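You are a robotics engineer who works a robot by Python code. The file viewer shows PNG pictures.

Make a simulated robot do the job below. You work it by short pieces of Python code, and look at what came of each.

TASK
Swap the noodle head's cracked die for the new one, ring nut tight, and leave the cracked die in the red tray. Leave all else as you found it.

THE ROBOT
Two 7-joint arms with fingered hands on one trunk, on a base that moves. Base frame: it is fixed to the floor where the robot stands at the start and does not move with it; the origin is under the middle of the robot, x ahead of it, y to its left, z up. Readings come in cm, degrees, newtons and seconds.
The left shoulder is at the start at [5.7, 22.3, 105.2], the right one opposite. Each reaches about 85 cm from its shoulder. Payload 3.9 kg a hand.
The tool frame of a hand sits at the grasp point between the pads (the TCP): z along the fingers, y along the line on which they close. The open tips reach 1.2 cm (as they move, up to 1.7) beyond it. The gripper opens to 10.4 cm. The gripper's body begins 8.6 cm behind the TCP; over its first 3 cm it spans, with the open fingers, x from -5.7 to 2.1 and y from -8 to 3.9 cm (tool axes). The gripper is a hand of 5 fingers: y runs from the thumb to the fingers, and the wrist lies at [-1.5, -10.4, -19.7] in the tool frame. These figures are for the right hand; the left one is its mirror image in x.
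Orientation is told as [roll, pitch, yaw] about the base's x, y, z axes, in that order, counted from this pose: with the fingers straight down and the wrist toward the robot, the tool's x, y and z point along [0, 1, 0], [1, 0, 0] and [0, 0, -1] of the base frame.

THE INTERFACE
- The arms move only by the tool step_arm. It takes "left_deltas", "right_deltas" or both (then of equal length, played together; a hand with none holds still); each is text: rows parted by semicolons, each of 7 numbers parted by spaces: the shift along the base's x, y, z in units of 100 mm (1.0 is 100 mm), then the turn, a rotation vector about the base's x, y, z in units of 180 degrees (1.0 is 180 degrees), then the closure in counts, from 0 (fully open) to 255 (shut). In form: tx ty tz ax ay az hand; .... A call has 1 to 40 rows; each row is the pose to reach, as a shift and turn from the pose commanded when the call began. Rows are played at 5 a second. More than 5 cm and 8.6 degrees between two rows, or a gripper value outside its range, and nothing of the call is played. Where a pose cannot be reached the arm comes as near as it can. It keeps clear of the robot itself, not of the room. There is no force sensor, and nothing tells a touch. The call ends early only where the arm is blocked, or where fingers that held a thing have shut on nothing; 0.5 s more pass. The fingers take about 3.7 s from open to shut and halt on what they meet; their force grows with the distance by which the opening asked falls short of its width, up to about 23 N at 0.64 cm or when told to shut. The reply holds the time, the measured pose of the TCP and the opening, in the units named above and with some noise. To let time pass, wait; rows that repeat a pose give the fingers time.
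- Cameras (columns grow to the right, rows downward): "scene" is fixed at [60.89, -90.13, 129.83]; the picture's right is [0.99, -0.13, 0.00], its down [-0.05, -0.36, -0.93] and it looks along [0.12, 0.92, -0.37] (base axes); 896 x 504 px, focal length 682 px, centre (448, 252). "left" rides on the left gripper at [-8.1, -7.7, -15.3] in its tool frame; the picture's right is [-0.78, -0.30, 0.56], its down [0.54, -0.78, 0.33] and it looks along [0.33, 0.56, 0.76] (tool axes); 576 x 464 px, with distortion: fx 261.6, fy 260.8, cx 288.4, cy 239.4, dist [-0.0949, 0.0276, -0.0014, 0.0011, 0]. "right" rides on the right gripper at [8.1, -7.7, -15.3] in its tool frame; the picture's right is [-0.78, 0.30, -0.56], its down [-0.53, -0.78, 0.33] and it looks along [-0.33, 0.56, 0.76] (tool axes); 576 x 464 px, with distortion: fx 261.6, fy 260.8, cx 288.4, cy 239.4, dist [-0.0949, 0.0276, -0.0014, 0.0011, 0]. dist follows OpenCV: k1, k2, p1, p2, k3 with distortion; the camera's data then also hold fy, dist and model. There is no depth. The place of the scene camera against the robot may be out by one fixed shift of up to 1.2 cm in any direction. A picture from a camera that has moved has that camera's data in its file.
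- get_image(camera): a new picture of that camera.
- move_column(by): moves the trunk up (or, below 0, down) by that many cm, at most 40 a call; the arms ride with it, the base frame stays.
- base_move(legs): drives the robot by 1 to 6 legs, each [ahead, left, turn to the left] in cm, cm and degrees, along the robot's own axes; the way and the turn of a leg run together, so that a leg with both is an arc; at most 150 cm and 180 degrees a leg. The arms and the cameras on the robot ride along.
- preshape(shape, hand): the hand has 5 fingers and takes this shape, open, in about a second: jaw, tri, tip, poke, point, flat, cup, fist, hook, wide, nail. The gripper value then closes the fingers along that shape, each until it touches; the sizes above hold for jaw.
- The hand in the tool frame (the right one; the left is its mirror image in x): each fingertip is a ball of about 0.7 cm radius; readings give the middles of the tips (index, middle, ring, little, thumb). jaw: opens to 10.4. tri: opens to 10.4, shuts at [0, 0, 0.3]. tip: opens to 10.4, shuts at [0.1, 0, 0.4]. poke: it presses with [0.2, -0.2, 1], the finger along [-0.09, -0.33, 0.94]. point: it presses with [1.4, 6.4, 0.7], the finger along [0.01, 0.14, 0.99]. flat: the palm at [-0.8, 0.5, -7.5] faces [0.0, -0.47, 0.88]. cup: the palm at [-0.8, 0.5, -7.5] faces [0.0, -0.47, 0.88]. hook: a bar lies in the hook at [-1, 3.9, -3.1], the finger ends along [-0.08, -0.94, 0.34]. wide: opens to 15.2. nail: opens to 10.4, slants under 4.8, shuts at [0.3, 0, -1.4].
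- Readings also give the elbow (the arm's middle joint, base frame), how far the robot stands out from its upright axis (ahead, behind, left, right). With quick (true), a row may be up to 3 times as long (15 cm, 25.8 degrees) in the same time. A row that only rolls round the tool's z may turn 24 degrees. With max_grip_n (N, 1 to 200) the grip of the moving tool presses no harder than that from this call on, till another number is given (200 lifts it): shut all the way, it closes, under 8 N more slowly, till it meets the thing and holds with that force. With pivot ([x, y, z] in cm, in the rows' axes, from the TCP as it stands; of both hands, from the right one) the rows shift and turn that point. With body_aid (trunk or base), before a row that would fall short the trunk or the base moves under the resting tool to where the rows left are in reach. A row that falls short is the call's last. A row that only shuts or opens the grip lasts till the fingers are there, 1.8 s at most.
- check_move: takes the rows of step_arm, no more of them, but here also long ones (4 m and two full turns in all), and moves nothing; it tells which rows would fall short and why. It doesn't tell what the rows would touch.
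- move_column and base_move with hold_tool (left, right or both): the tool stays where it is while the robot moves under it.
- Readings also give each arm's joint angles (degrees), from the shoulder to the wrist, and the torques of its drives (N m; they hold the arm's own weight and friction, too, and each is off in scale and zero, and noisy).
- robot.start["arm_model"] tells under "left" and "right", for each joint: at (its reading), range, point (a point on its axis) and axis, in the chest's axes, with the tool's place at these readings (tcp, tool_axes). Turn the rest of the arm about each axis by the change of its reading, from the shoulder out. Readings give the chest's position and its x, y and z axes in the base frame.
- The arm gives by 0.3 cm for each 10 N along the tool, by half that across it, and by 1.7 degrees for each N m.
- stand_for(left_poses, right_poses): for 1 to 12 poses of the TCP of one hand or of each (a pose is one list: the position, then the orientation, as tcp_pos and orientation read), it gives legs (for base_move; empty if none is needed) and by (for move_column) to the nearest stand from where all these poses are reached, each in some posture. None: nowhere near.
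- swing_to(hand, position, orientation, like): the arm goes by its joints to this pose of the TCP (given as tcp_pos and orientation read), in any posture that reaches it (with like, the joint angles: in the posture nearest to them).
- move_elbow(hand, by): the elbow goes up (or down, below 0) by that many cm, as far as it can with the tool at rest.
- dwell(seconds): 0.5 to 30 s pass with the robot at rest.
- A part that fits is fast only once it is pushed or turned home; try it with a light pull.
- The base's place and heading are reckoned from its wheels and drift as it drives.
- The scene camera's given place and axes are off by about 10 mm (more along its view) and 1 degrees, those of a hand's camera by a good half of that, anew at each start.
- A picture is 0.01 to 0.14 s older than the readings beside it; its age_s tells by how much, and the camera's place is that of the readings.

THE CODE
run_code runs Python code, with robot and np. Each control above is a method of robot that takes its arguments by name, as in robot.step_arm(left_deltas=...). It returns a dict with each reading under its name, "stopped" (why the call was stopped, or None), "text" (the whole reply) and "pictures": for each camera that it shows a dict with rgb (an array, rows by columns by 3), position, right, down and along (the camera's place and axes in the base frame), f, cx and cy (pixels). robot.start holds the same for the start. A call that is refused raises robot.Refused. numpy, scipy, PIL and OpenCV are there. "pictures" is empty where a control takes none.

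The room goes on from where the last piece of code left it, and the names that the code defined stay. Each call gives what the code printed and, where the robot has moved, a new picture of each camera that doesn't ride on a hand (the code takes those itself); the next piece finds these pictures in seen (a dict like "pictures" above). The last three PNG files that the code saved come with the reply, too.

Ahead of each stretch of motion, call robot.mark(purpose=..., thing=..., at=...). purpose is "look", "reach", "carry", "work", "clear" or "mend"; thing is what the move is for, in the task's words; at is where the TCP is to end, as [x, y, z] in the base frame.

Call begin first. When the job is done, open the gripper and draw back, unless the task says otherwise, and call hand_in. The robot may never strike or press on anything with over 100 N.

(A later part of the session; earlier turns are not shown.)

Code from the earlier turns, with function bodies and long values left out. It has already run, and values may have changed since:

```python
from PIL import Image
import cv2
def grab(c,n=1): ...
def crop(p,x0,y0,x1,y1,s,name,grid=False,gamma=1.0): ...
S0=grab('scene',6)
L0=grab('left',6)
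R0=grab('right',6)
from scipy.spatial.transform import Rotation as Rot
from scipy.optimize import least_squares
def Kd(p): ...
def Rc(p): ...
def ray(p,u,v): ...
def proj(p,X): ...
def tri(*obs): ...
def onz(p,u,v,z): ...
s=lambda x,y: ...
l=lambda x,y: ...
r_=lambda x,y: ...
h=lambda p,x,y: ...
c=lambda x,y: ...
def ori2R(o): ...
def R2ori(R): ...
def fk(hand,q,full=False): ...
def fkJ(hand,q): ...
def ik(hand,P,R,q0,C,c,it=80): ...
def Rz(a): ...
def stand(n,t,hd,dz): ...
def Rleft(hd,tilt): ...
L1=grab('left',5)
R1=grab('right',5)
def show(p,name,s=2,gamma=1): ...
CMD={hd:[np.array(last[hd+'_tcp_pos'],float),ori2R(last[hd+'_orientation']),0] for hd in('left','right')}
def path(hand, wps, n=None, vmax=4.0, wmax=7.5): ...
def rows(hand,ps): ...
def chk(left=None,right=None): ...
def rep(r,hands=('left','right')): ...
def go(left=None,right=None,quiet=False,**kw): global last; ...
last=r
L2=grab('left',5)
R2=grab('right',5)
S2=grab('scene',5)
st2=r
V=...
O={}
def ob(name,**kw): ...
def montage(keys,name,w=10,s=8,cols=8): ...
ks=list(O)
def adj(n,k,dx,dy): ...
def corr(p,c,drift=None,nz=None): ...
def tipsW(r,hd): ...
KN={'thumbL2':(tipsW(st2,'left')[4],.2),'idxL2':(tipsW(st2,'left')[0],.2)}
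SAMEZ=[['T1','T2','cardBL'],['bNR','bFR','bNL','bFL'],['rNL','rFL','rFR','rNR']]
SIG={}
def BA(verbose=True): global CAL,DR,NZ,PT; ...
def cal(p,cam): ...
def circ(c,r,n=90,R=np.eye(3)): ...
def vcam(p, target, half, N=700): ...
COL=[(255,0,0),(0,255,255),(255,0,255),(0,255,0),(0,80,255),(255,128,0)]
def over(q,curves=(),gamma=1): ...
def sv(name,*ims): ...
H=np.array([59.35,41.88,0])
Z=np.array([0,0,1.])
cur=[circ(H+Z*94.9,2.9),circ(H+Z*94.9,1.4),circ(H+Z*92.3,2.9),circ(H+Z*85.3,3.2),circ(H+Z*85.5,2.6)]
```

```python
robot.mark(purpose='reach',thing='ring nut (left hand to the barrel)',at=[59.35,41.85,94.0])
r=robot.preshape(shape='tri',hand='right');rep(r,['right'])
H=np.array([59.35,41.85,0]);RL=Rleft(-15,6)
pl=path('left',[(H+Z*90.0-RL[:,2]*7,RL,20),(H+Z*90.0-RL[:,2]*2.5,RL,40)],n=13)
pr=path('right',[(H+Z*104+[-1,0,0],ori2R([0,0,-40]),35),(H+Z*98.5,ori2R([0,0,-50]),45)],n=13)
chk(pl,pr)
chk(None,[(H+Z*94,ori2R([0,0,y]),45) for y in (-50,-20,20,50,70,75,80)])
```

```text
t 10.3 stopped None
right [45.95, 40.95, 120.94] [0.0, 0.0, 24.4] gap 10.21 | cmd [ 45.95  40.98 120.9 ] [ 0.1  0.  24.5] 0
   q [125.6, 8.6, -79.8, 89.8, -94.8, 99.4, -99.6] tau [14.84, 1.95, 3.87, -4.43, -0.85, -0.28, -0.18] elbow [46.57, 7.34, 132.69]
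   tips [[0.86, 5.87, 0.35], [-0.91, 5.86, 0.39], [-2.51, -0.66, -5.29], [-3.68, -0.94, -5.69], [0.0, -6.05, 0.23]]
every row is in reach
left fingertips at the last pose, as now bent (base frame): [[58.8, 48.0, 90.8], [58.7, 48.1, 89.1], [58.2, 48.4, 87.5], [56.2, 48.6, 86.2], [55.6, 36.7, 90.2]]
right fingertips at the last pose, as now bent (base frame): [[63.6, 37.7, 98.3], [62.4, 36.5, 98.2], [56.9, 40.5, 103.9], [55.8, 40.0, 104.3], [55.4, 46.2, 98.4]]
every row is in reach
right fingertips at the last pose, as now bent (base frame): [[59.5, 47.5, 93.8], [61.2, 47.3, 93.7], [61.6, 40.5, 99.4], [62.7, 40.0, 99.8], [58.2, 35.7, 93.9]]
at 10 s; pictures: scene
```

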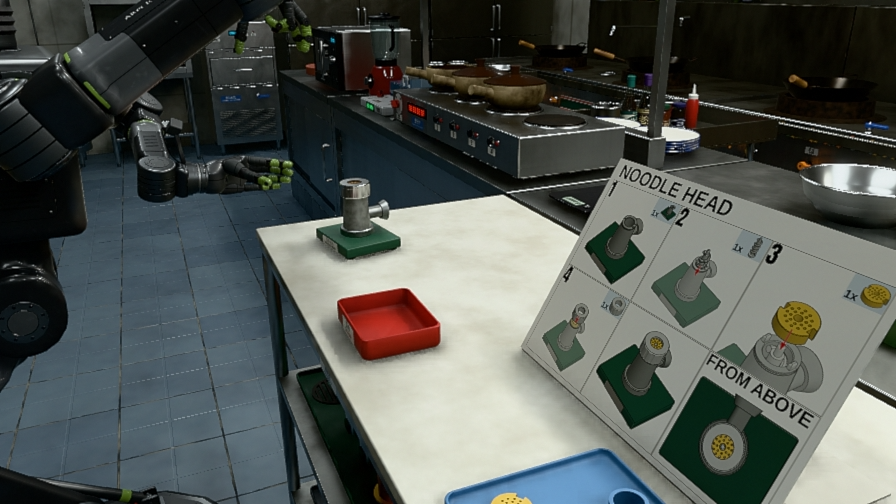

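```python
r=go(pl,pr)
SN={}
def snap(k,n=4,scene=True):
    SN[k]={'L':grab('left',n),'R':grab('right',n),'r':last,'cmd':{a:list(b) for a,b in CMD.items()}}
    V['L%s'%k]=(SN[k]['L'],'left',1);V['R%s'%k]=(SN[k]['R'],'right',1)
    if scene: SN[k]['S']=grab('scene',n);V['S%s'%k]=(SN[k]['S'],'scene',0)
    return SN[k]
def three(k,T,half,cur=(),name='c.png',N=600,gamma=.8):
    sv(name,*[over(vcam(cal(SN[k][a],b),T,half,N),cur,gamma) for a,b in(('S','scene'),('L','left'),('R','right')) if a in SN[k]])
q=snap(3);show(q['L'],'a.png');show(q['R'],'b.png')
cur=[circ(H+Z*94.9,2.95),circ(H+Z*94.9,1.45),circ(H+Z*92.3,2.95),circ(H+Z*85.3,3.4)]
three(3,H+Z*92,9,cur)
```

```text
t 14.1 stopped None
left [56.81, 42.42, 90.24] [-83.7, 0.0, 74.9] gap 8.46 | cmd [56.95 42.49 90.26] [-84.   0.  75.] 40
   q [68.3, 26.3, -106.9, 106.7, 152.5, 85.1, 14.3] tau [9.95, 0.42, 6.14, 2.46, -1.2, 0.32, -0.04] elbow [21.46, 62.27, 101.46]
   tips [[-0.59, 5.12, 0.42], [1.07, 5.12, 0.41], [2.74, 5.27, -0.03], [4.32, 5.12, -1.6], [-0.07, -5.12, 0.19]]
right [59.29, 41.45, 98.57] [-0.2, -0.1, -50.0] gap 8.41 | cmd [59.35 41.85 98.5 ] [  0.   0. -50.] 45
   q [103.8, -9.8, -102.7, 51.0, -100.8, 110.5, -50.6] tau [19.08, 1.5, 2.81, -2.67, -0.58, 0.36, -0.08] elbow [46.06, 18.8, 120.09]
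   tips [[0.8, 4.96, 0.34], [-0.91, 4.99, 0.41], [-2.5, -0.77, -5.48], [-3.68, -0.85, -6.22], [0.01, -4.98, 0.34]]
at 14 s; pictures: scene, a.png, b.png, c.png
```

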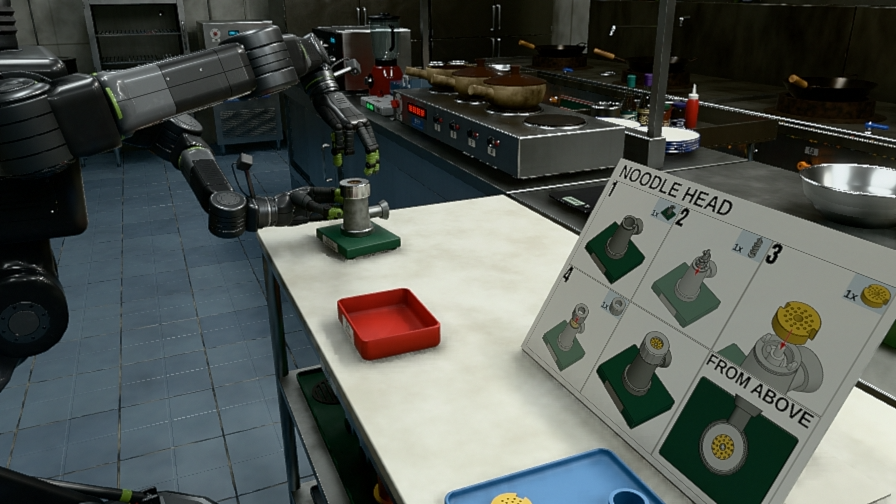

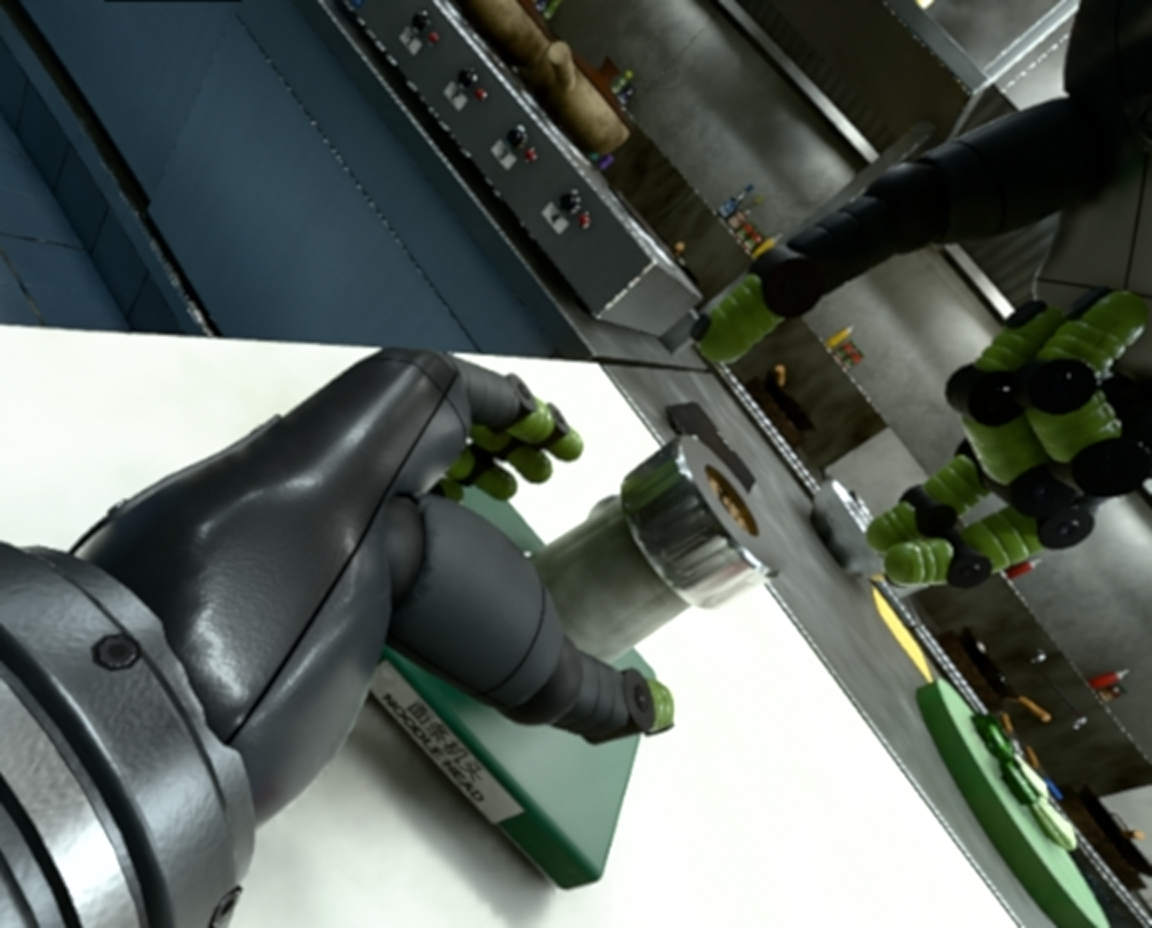

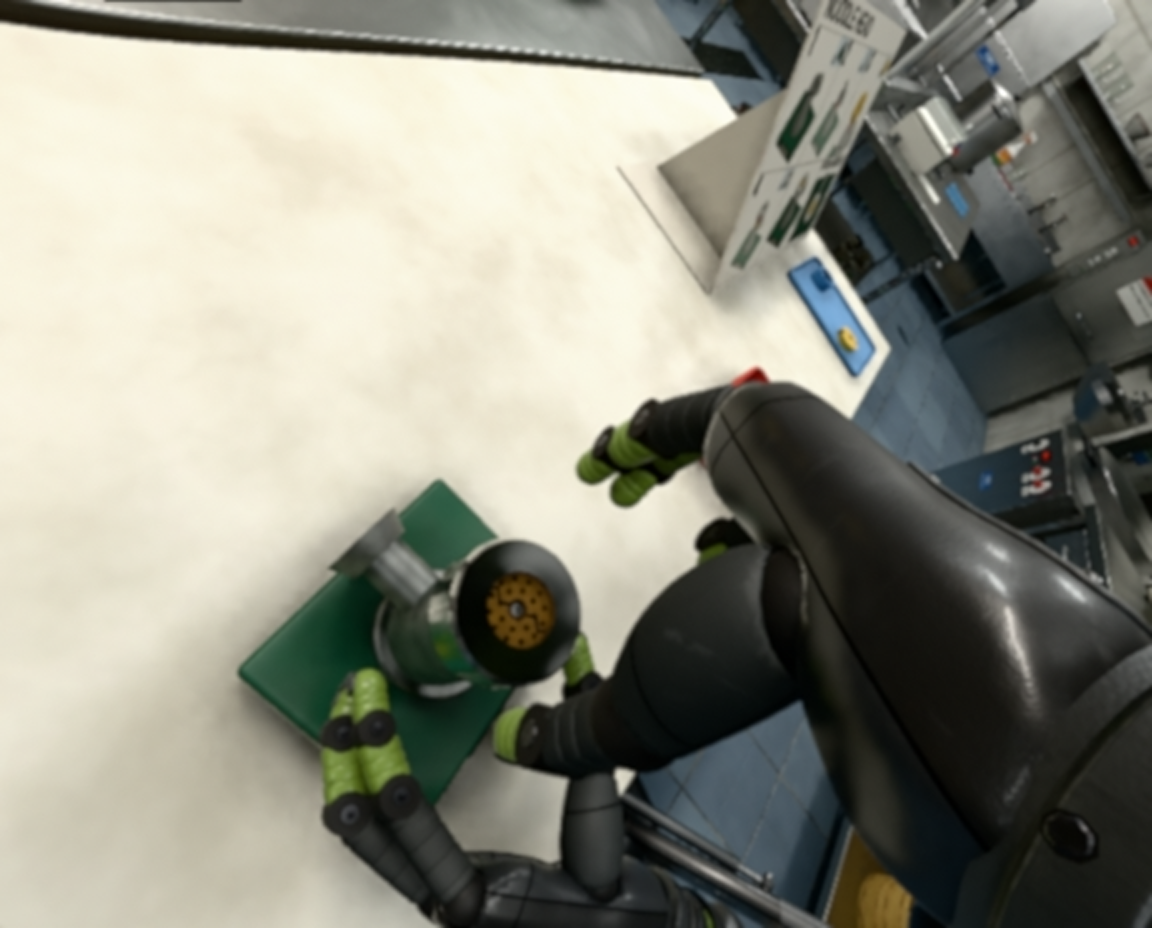

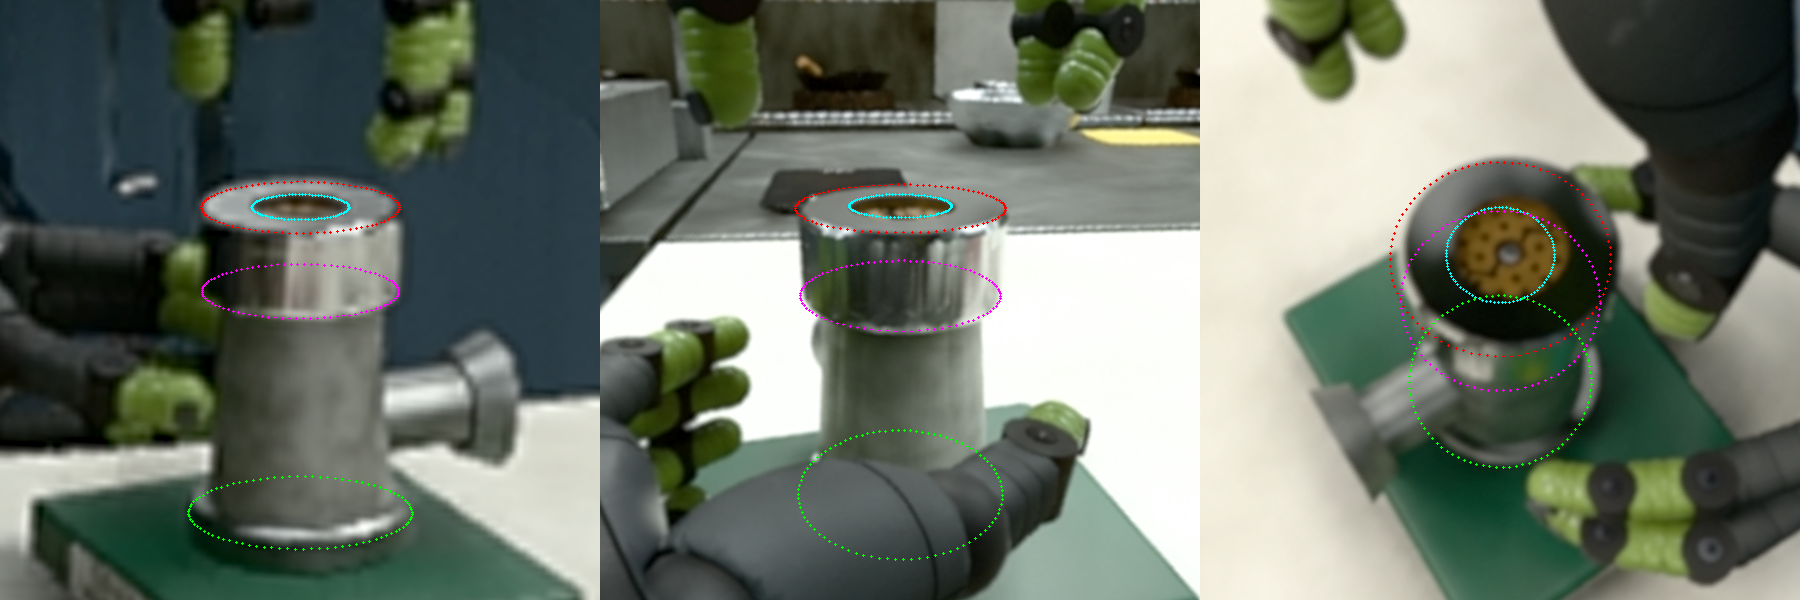

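```python
ob('nut',R3=(519.5,610.5),L3=(731.5,500))
ob('bFR',R3=(441,480));ob('bFL',R3=(242,673));ob('cardBL',R3=(711,294));ob('T2',L3=(598,364));ob('bNR',L3=(601,876))
ob('lamp4',L3=(585,220));ob('lamp3',L3=(531,154));ob('lamp1',L3=(434,37))
ob('idxL3',R3=(370,686));KN['idxL3']=(tipsW(SN[3]['r'],'left')[0],.15)
ob('thR3',L3=(720,338),S3=(677,325));KN['thR3']=(tipsW(SN[3]['r'],'right')[4],.15)
ob('midR3',L3=(907,563),S3=(739,340));KN['midR3']=(tipsW(SN[3]['r'],'right')[1],.15)
ob('idxR3',R3=(593,468));KN['idxR3']=(tipsW(SN[3]['r'],'right')[0],.15)
ob('midR3',R3=(626,490));ob('idxL3',L3=(567,446))
for n in('idxL3','thR3','midR3','idxR3','thumbL2','idxL2'): SIG[n]=1.5
montage([k for k in O if k[1][1]=='3'],'a.png',w=14,s=7,cols=7)
BA()
```

```text
scene [ 0.47 -0.32  0.45 -0.08 -0.7   1.27  0.08  0.09  0.21] +- [0.21 0.25 0.17 0.49 0.33 0.78 0.45 1.96 1.97]
left [-0.32 -0.42  0.54 -0.36  0.62  0.26 -0.29  0.    0.84] +- [0.21 0.2  0.16 0.11 0.12 0.18 0.36 1.09 1.04]
right [-0.12 -0.45 -0.44  0.33 -0.25  0.72 -0.09 -0.39  0.09] +- [0.22 0.25 0.17 0.14 0.13 0.21 0.4  1.17 1.16]
drift [-0.23 -0.08 -0.64] cost 29.183805278565245 86
T1 [37.18 55.26 82.04] [0.12 0.13 0.17]
T2 [95.52 71.76 82.06] [0.27 0.19 0.19]
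bFL [61.12 50.88 84.34] [0.1  0.09 0.15]
bFR [67.44 37.78 84.38] [0.11 0.11 0.15]
bNL [50.8  45.93 84.33] [0.12 0.12 0.15]
bNR [57.07 32.78 84.32] [0.12 0.11 0.14]
cardBL [81.63 -5.32 82.12] [0.22 0.31 0.18]
cardTL [ 95.86  -1.37 108.14] [0.31 0.31 0.18]
disp [109.2   58.31  83.74] [0.35 0.21 0.24]
idxL2 [45.92 52.41 96.56] [0.14 0.16 0.17]
idxL3 [58.6  47.21 90.8 ] [0.1  0.09 0.11]
idxR3 [63.13 38.16 98.25] [0.11 0.13 0.13]
lamp1 [ 87.4  128.47  90.97] [0.4  0.67 0.27]
lamp3 [ 94.44 103.89  90.81] [0.35 0.39 0.23]
lamp4 [97.98 91.38 90.76] [0.35 0.31 0.22]
midR3 [61.85 37.07 98.25] [0.11 0.1  0.1 ]
nut [59.11 41.82 95.01] [0.09 0.08 0.1 ]
rFL [66.41 11.01 85.15] [0.21 0.22 0.19]
rFR [70.06 -2.51 85.15] [0.22 0.26 0.19]
rNL [55.59  8.57 85.09] [0.18 0.21 0.19]
rNR [59.35 -5.36 85.14] [0.21 0.26 0.19]
thR3 [56.07 45.37 98.17] [0.13 0.11 0.1 ]
thumbL2 [42.55 41.11 96.06] [0.15 0.15 0.18]
{('bFR', 'L2'): [0.1, 1.7], ('rNL', 'R0'): [0.9, -1.2], ('thumbL2', 'S2'): [3.0, 0.8], ('midR3', 'S3'): [-1.0, 1.2]}
at 14 s; pictures: a.png
```

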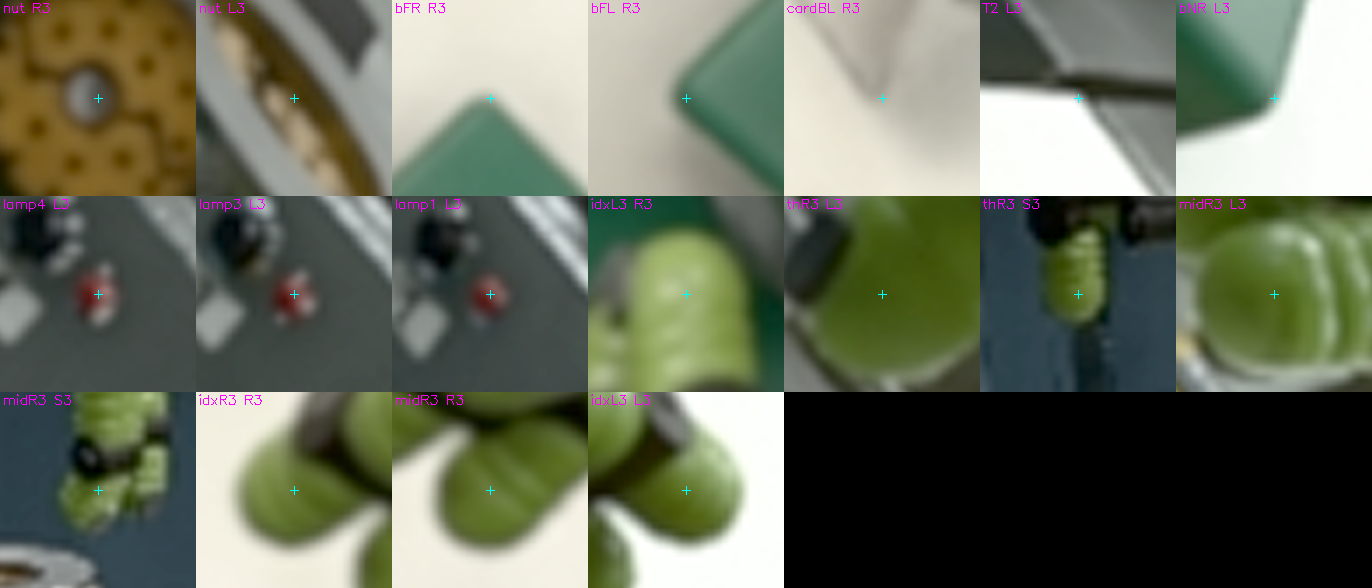

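```python
def rebase(hd,r=None):
    r=r or last;CMD[hd][0]=np.array(r[hd+'_tcp_pos'],float);CMD[hd][1]=ori2R(r[hd+'_orientation'])
rebase('left');rebase('right')
H=np.array([59.11,41.82,0])
pl=path('left',[(H+Z*90.1,RL,75)],n=5);pr=path('right',[(H+Z*94.2,ori2R([0,0,-50]),68)],n=5)
pl+=[(H+Z*90.1,RL,255)];pr+=[pr[-1]]
r=go(pl,pr)
q=snap(4)
cur=[circ(H+Z*95,2.95),circ(H+Z*95,1.45),circ(H+Z*92.4,2.95),circ(H+Z*85.4,3.4)]
three(4,H+Z*92,9,cur)
```

```text
t 17.3 stopped None
left [59.32, 42.02, 90.12] [-84.1, -0.1, 74.8] gap 4.1 | cmd [59.11 41.82 90.1 ] [-84.   0.  75.] 255
   q [68.2, 23.4, -105.6, 101.6, 153.0, 82.7, 14.5] tau [10.26, -0.63, 5.74, 3.12, -1.21, 0.04, 0.11] elbow [22.53, 60.79, 101.46]
   tips [[-0.53, 2.73, 0.4], [1.18, 2.92, 0.4], [2.82, 3.11, -0.04], [4.22, 3.19, -1.3], [0.01, -3.02, 0.26]]
right [59.06, 41.85, 94.24] [-0.2, -0.1, -50.0] gap 7.77 | cmd [59.11 41.82 94.2 ] [  0.   0. -50.] 68
   q [99.6, -10.7, -104.6, 50.5, -102.2, 107.5, -48.5] tau [19.06, 0.2, 2.71, -2.5, -0.58, 0.37, -0.11] elbow [45.85, 18.98, 117.64]
   tips [[0.83, 4.5, 0.4], [-0.98, 4.46, 0.35], [-2.5, -0.77, -5.48], [-3.66, -0.84, -6.17], [-0.02, -4.64, 0.29]]
at 17 s; pictures: scene, c.png
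```

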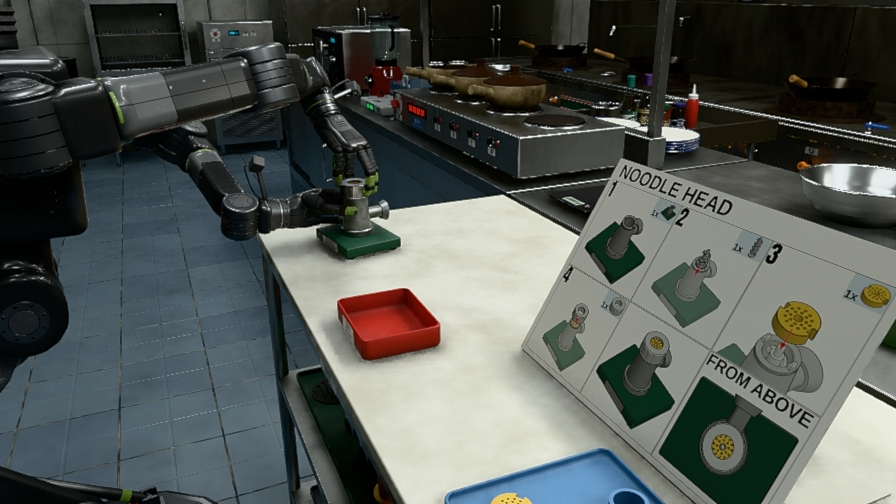

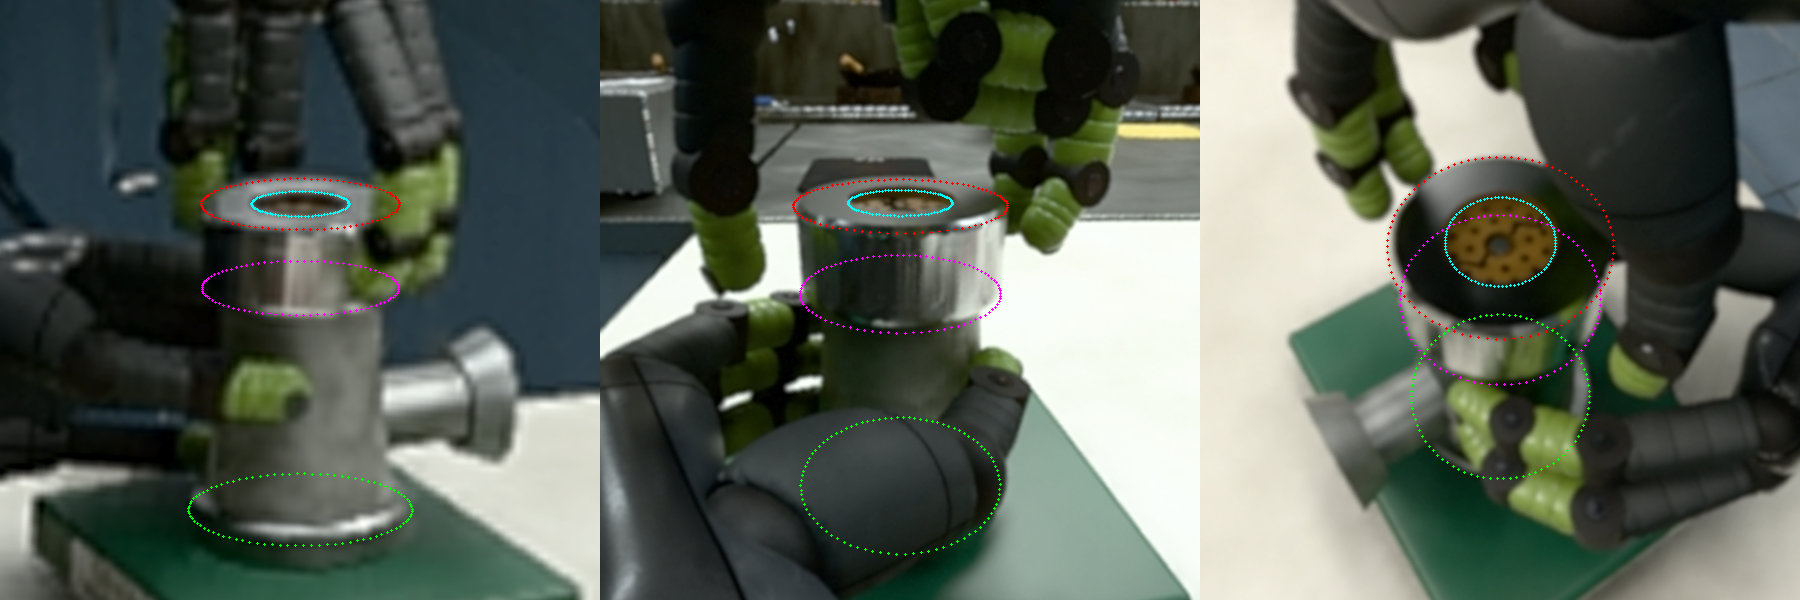

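```python
robot.mark(purpose='work',thing='ring nut (unscrew)',at=[59.1,41.8,94.3])
def grip(hd,g,**kw): return go(**{hd:[(CMD[hd][0],CMD[hd][1],g)]},**kw)
r=grip('right',255);rep(r,['left'])
q=snap(5)
cur=[circ(H+Z*95,2.8),circ(H+Z*95,1.45),circ(H+Z*92.4,2.8)]
three(5,H+Z*93,6,cur)
```

```text
t 19.5 stopped None
right [59.01, 41.86, 94.22] [-0.2, -0.2, -50.0] gap 4.75 | cmd [59.11 41.82 94.2 ] [  0.   0. -50.] 255
   q [99.6, -10.7, -104.7, 50.5, -102.2, 107.5, -48.4] tau [19.56, 1.44, 2.51, -2.75, -0.83, 0.31, -0.12] elbow [45.62, 19.02, 117.91]
   tips [[0.85, 3.37, 0.45], [-0.94, 3.42, 0.43], [-2.4, -0.63, -6.11], [-3.7, -0.71, -6.64], [0.03, -3.2, 0.4]]
t 19.5 stopped None
left [59.31, 42.01, 90.12] [-84.1, -0.2, 74.8] gap 4.02 | cmd [59.11 41.82 90.1 ] [-84.   0.  75.] 255
   q [68.2, 23.3, -105.6, 101.6, 153.0, 82.7, 14.5] tau [9.78, -0.7, 5.92, 2.96, -1.11, 0.05, 0.13] elbow [22.53, 60.79, 101.46]
   tips [[-0.53, 2.73, 0.4], [1.18, 2.92, 0.4], [2.82, 3.11, -0.04], [4.19, 3.25, -1.14], [0.01, -3.02, 0.26]]
at 19 s; pictures: scene, c.png
```

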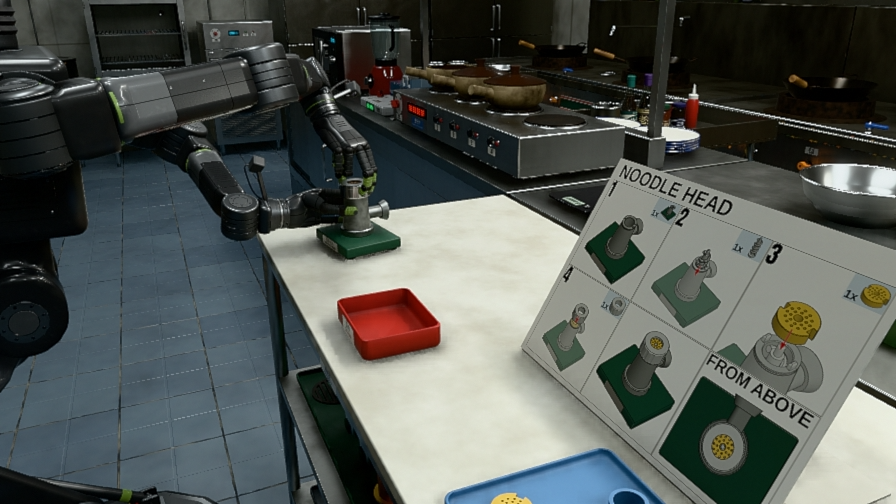

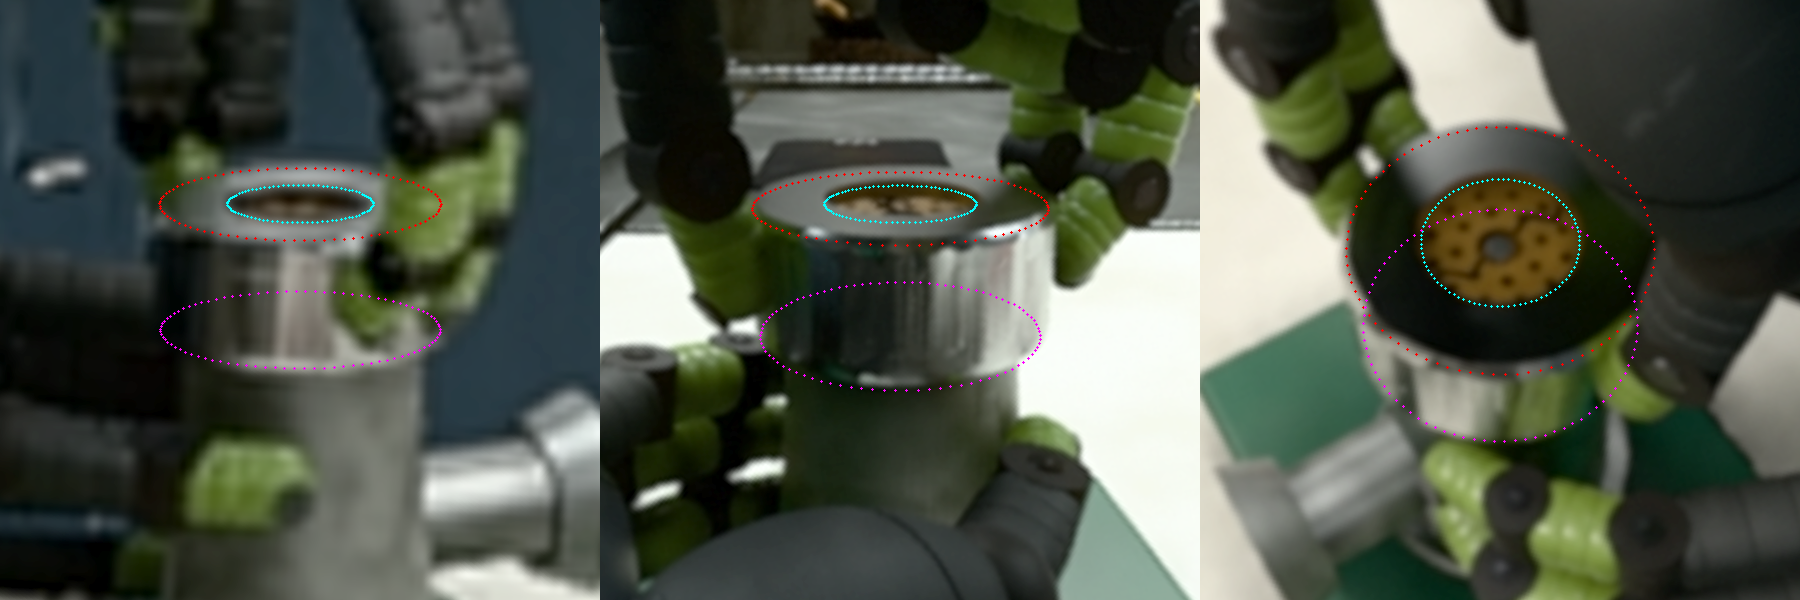

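```python
def turn(y1,dz=0,step=12,g=None,P=None):
    p0,R0_,g0=CMD['right'];y0=R2ori(R0_)[2];n=int(np.ceil(abs(y1-y0)/step));P=p0+Z*dz if P is None else np.array(P)
    return [(p0+(P-p0)*(i+1)/n,ori2R([0,0,y0+(y1-y0)*(i+1)/n]),g0 if g is None else g) for i in range(n)]
r=go(right=turn(-10,0.04,8));rep(r,['left'])
q=snap(6)
three(6,H+Z*92,8,cur)
```

```text
t 21.2 stopped None
right [59.05, 41.81, 94.25] [-0.3, 0.1, -9.9] gap 4.7 | cmd [59.11 41.82 94.24] [  0.   0. -10.] 255
   q [100.0, 3.6, -100.7, 77.5, -116.4, 93.4, -71.4] tau [20.54, 0.38, 5.11, -2.61, -1.42, -0.63, -0.04] elbow [50.1, 12.34, 118.61]
   tips [[0.88, 3.33, 0.43], [-0.94, 3.42, 0.43], [-2.55, -0.42, -6.56], [-3.64, -0.52, -7.18], [-0.1, -3.21, 0.31]]
t 21.2 stopped None
left [59.31, 42.0, 90.12] [-84.1, -0.2, 74.8] gap 4.02 | cmd [59.11 41.82 90.1 ] [-84.   0.  75.] 255
   q [68.2, 23.4, -105.6, 101.6, 153.0, 82.7, 14.5] tau [9.82, -1.9, 5.97, 3.06, -1.16, -0.01, 0.15] elbow [22.53, 60.79, 101.46]
   tips [[-0.53, 2.73, 0.4], [1.18, 2.92, 0.4], [2.82, 3.11, -0.04], [4.19, 3.25, -1.25], [0.01, -3.02, 0.26]]
at 21 s; pictures: scene, c.png
```

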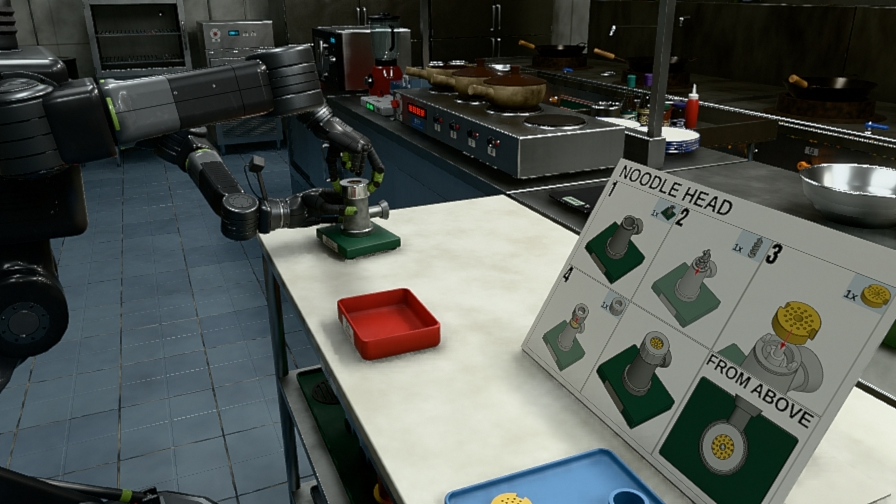

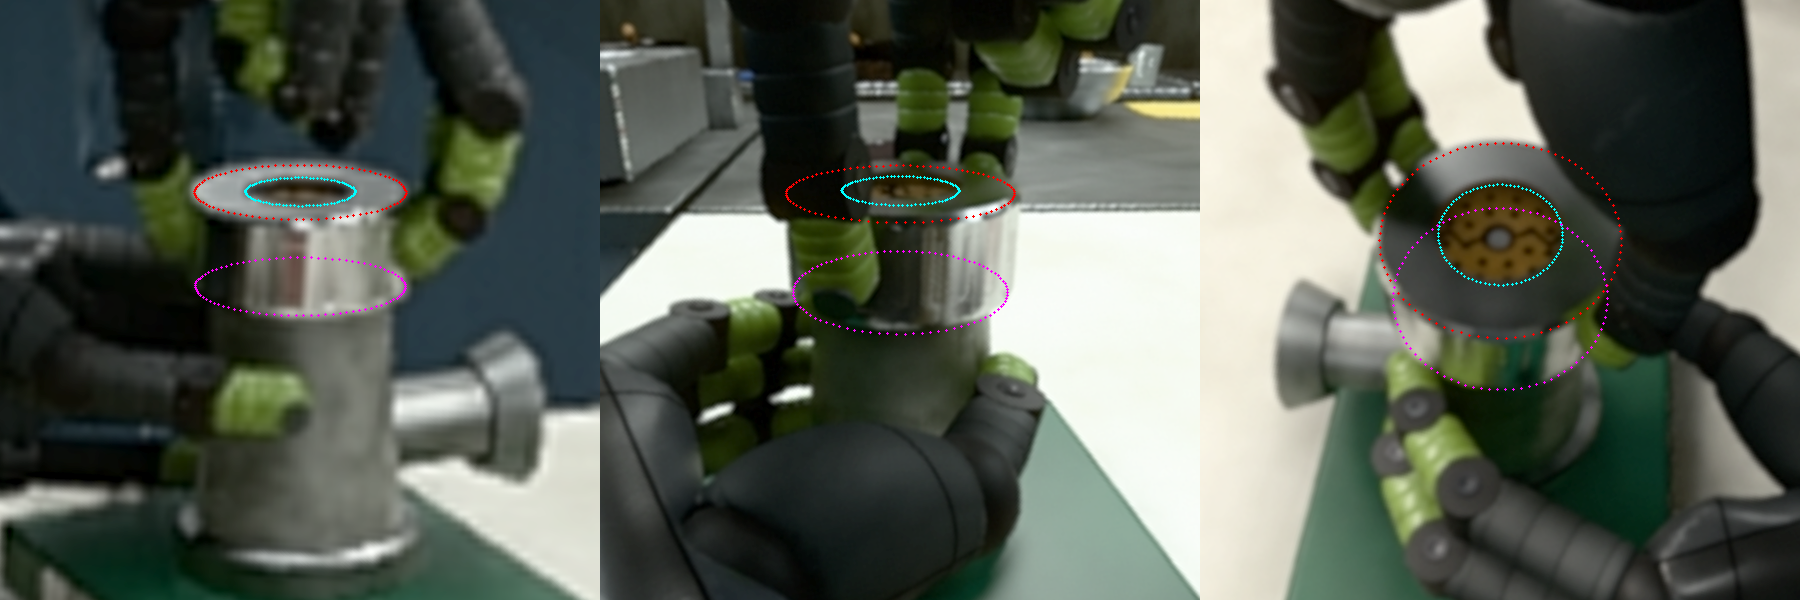

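```python
r=go(right=turn(70,0.1,12));rep(r,['left'])
q=snap(7)
three(7,H+Z*92,8,cur)
def cmpL(ks,T,half,name='a.png',cur=(),N=600,a='L',b='left',gamma=.7):
    ims=[]
    for k in ks:
        p=dict(SN[ks[0]][a]);p['rgb']=SN[k][a]['rgb'];ims.append(over(vcam(cal(p,b),T,half,N),cur,gamma))
    sv(name,*ims)
cmpL([5,6,7],H+Z*93.5,4,cur=cur);cmpL([5,6,7],H+Z*93.5,4,'b.png',cur=cur,a='S',b='scene')
```

```text
t 23.3 stopped None
right [59.2, 41.65, 94.31] [-0.2, -0.1, 69.9] gap 4.64 | cmd [59.11 41.82 94.34] [ 0.  0. 70.] 255
   q [97.4, 23.3, -97.1, 86.0, -99.5, 49.7, -157.7] tau [19.95, -1.17, 7.36, -1.18, -0.41, -1.98, 0.03] elbow [53.28, 1.37, 116.64]
   tips [[0.8, 3.37, 0.45], [-0.88, 3.3, 0.38], [-2.55, -0.42, -6.56], [-3.64, -0.52, -7.18], [0.08, -3.35, 0.27]]
t 23.3 stopped None
left [59.31, 41.99, 90.12] [-84.0, -0.2, 74.8] gap 4.02 | cmd [59.11 41.82 90.1 ] [-84.   0.  75.] 255
   q [68.2, 23.5, -105.6, 101.7, 153.0, 82.8, 14.4] tau [9.76, -2.56, 6.05, 3.11, -1.22, -0.23, 0.14] elbow [22.68, 60.98, 101.33]
   tips [[-0.53, 2.73, 0.4], [1.18, 2.92, 0.4], [2.82, 3.11, -0.04], [4.19, 3.25, -1.25], [0.01, -3.02, 0.26]]
at 23 s; pictures: scene, c.png, a.png, b.png
```

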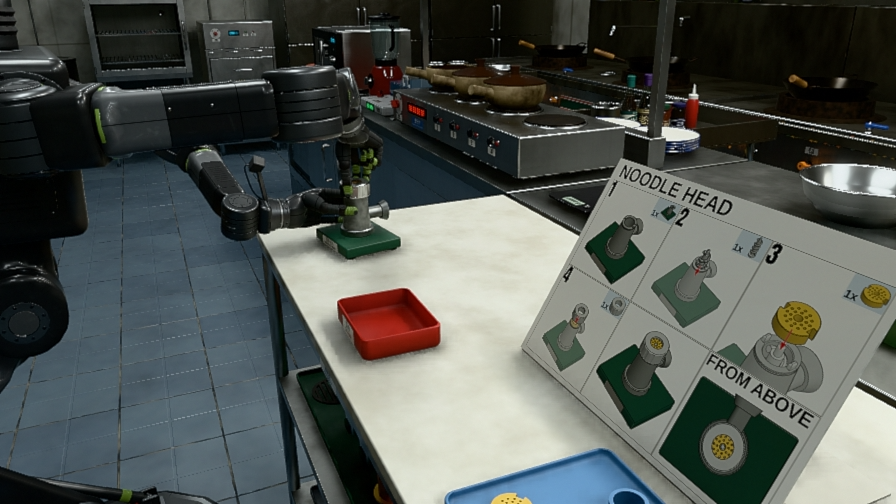

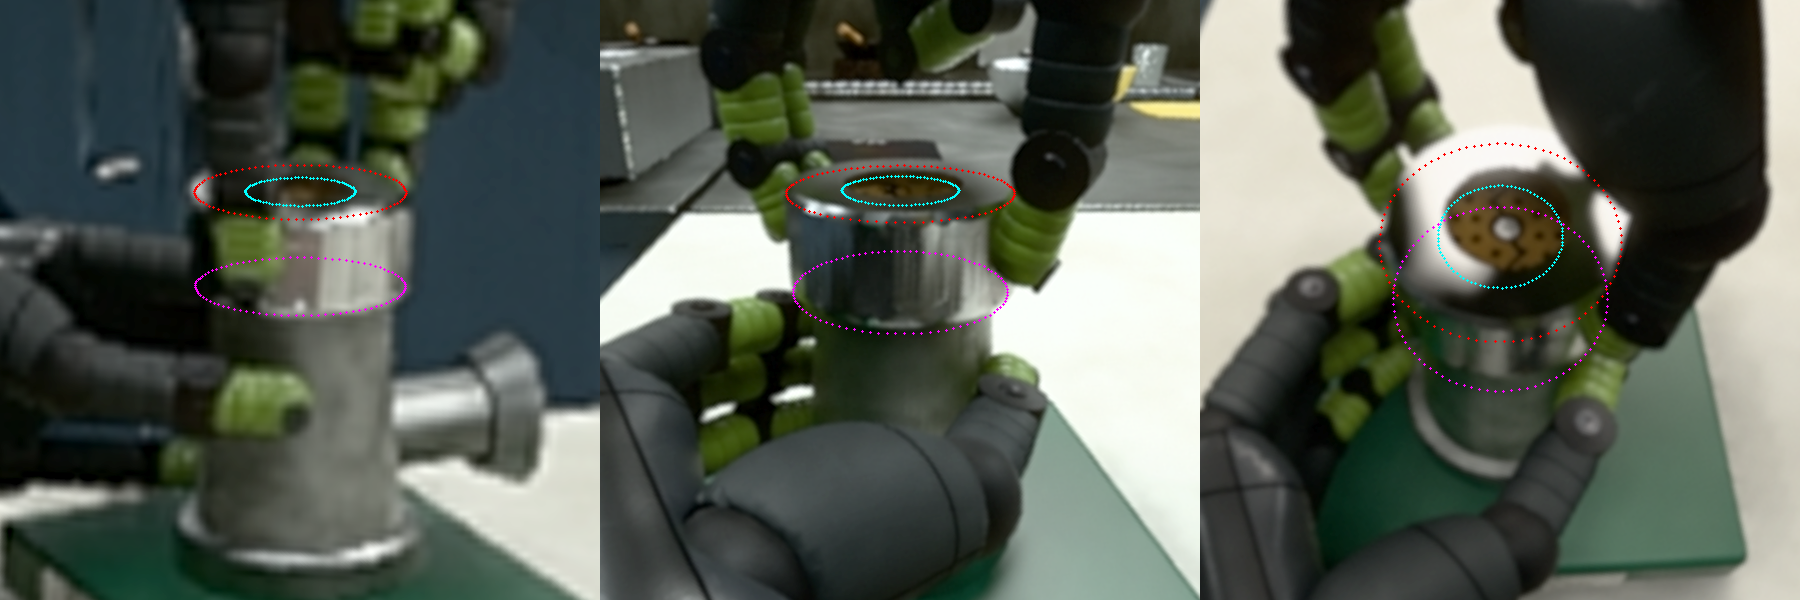

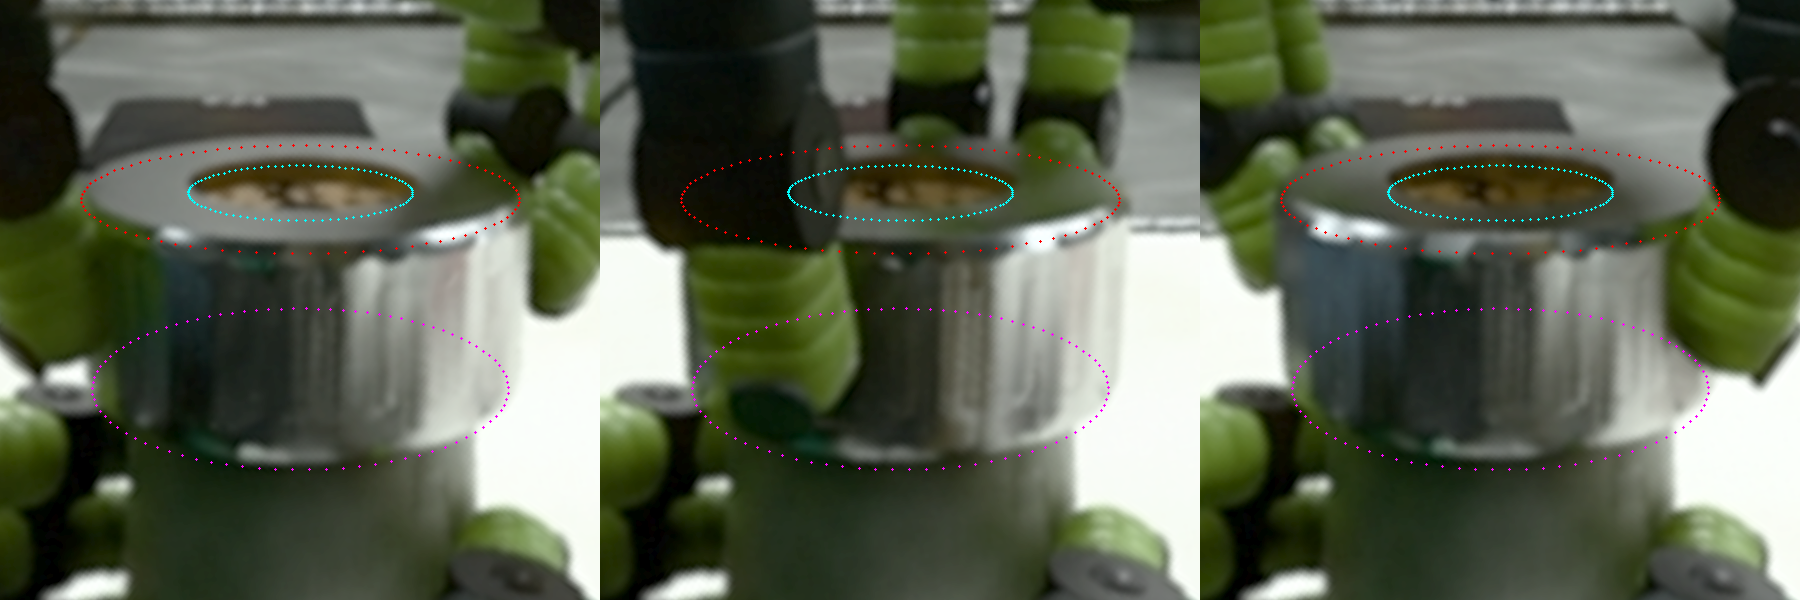

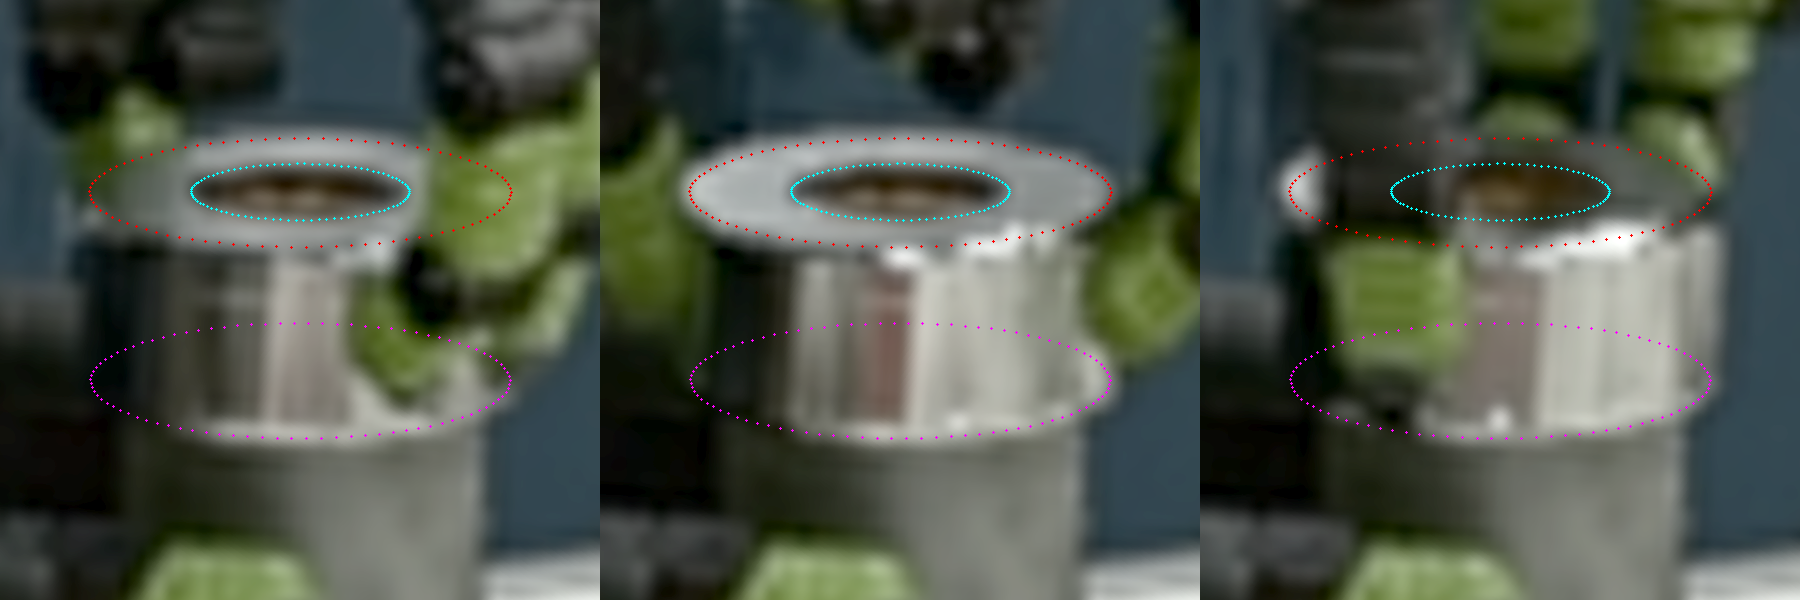

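```python
for k in (3,4,5,6,7):
    for a,hd in(('R','right'),('L','left')):
        r=SN[k]['r'];p=SN[k][a];R=ori2R(r[hd+'_orientation'])
        print(k,a,R.T@(p['position']-r[hd+'_tcp_pos']),100*R.T@p['along'],100*R.T@p['right'],r['chest position'],r['robot x, y, heading'])
cmpL([5,6,7],H+Z*94,5,'a.png',cur=cur,a='R',b='right')
```

```text
3 R [  8.24  -7.76 -15.43] [-33.24  55.67  76.13] [-77.64  29.68 -55.61] [7.71, 17.65, 115.13] [8.95, 18.1, 24.7]
3 L [ -8.11  -7.56 -15.1 ] [33.59 55.42 76.17] [-77.64 -29.5   55.69] [7.71, 17.65, 115.13] [8.95, 18.1, 24.7]
4 R [  8.25  -7.75 -15.29] [-33.34  55.7   76.06] [-77.63  29.57 -55.68] [7.75, 17.69, 115.13] [8.95, 18.1, 24.7]
4 L [ -8.09  -7.73 -15.16] [33.41 55.6  76.11] [-77.61 -29.6   55.68] [7.75, 17.69, 115.13] [8.95, 18.1, 24.7]
5 R [  8.25  -7.72 -15.31] [-33.34  55.59  76.14] [-77.63  29.64 -55.64] [7.73, 17.68, 115.13] [8.95, 18.1, 24.7]
5 L [ -8.1   -7.72 -15.16] [33.49 55.56 76.1 ] [-77.63 -29.5   55.7 ] [7.73, 17.68, 115.13] [8.95, 18.1, 24.7]
6 R [  8.23  -7.64 -15.14] [-33.26  55.69  76.13] [-77.69  29.58 -55.58] [7.74, 17.6, 115.11] [8.95, 18.1, 24.7]
6 L [ -8.1   -7.73 -15.16] [33.48 55.61 76.06] [-77.59 -29.54  55.75] [7.74, 17.6, 115.11] [8.95, 18.1, 24.7]
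7 R [  7.99  -7.43 -15.3 ] [-33.56  55.49  76.11] [-77.55  29.59 -55.77] [7.72, 17.54, 115.01] [8.95, 18.1, 24.7]
7 L [ -8.07  -7.81 -15.16] [33.23 55.77 76.07] [-77.63 -29.64  55.65] [7.72, 17.54, 115.01] [8.95, 18.1, 24.7]
at 23 s; pictures: a.png
```

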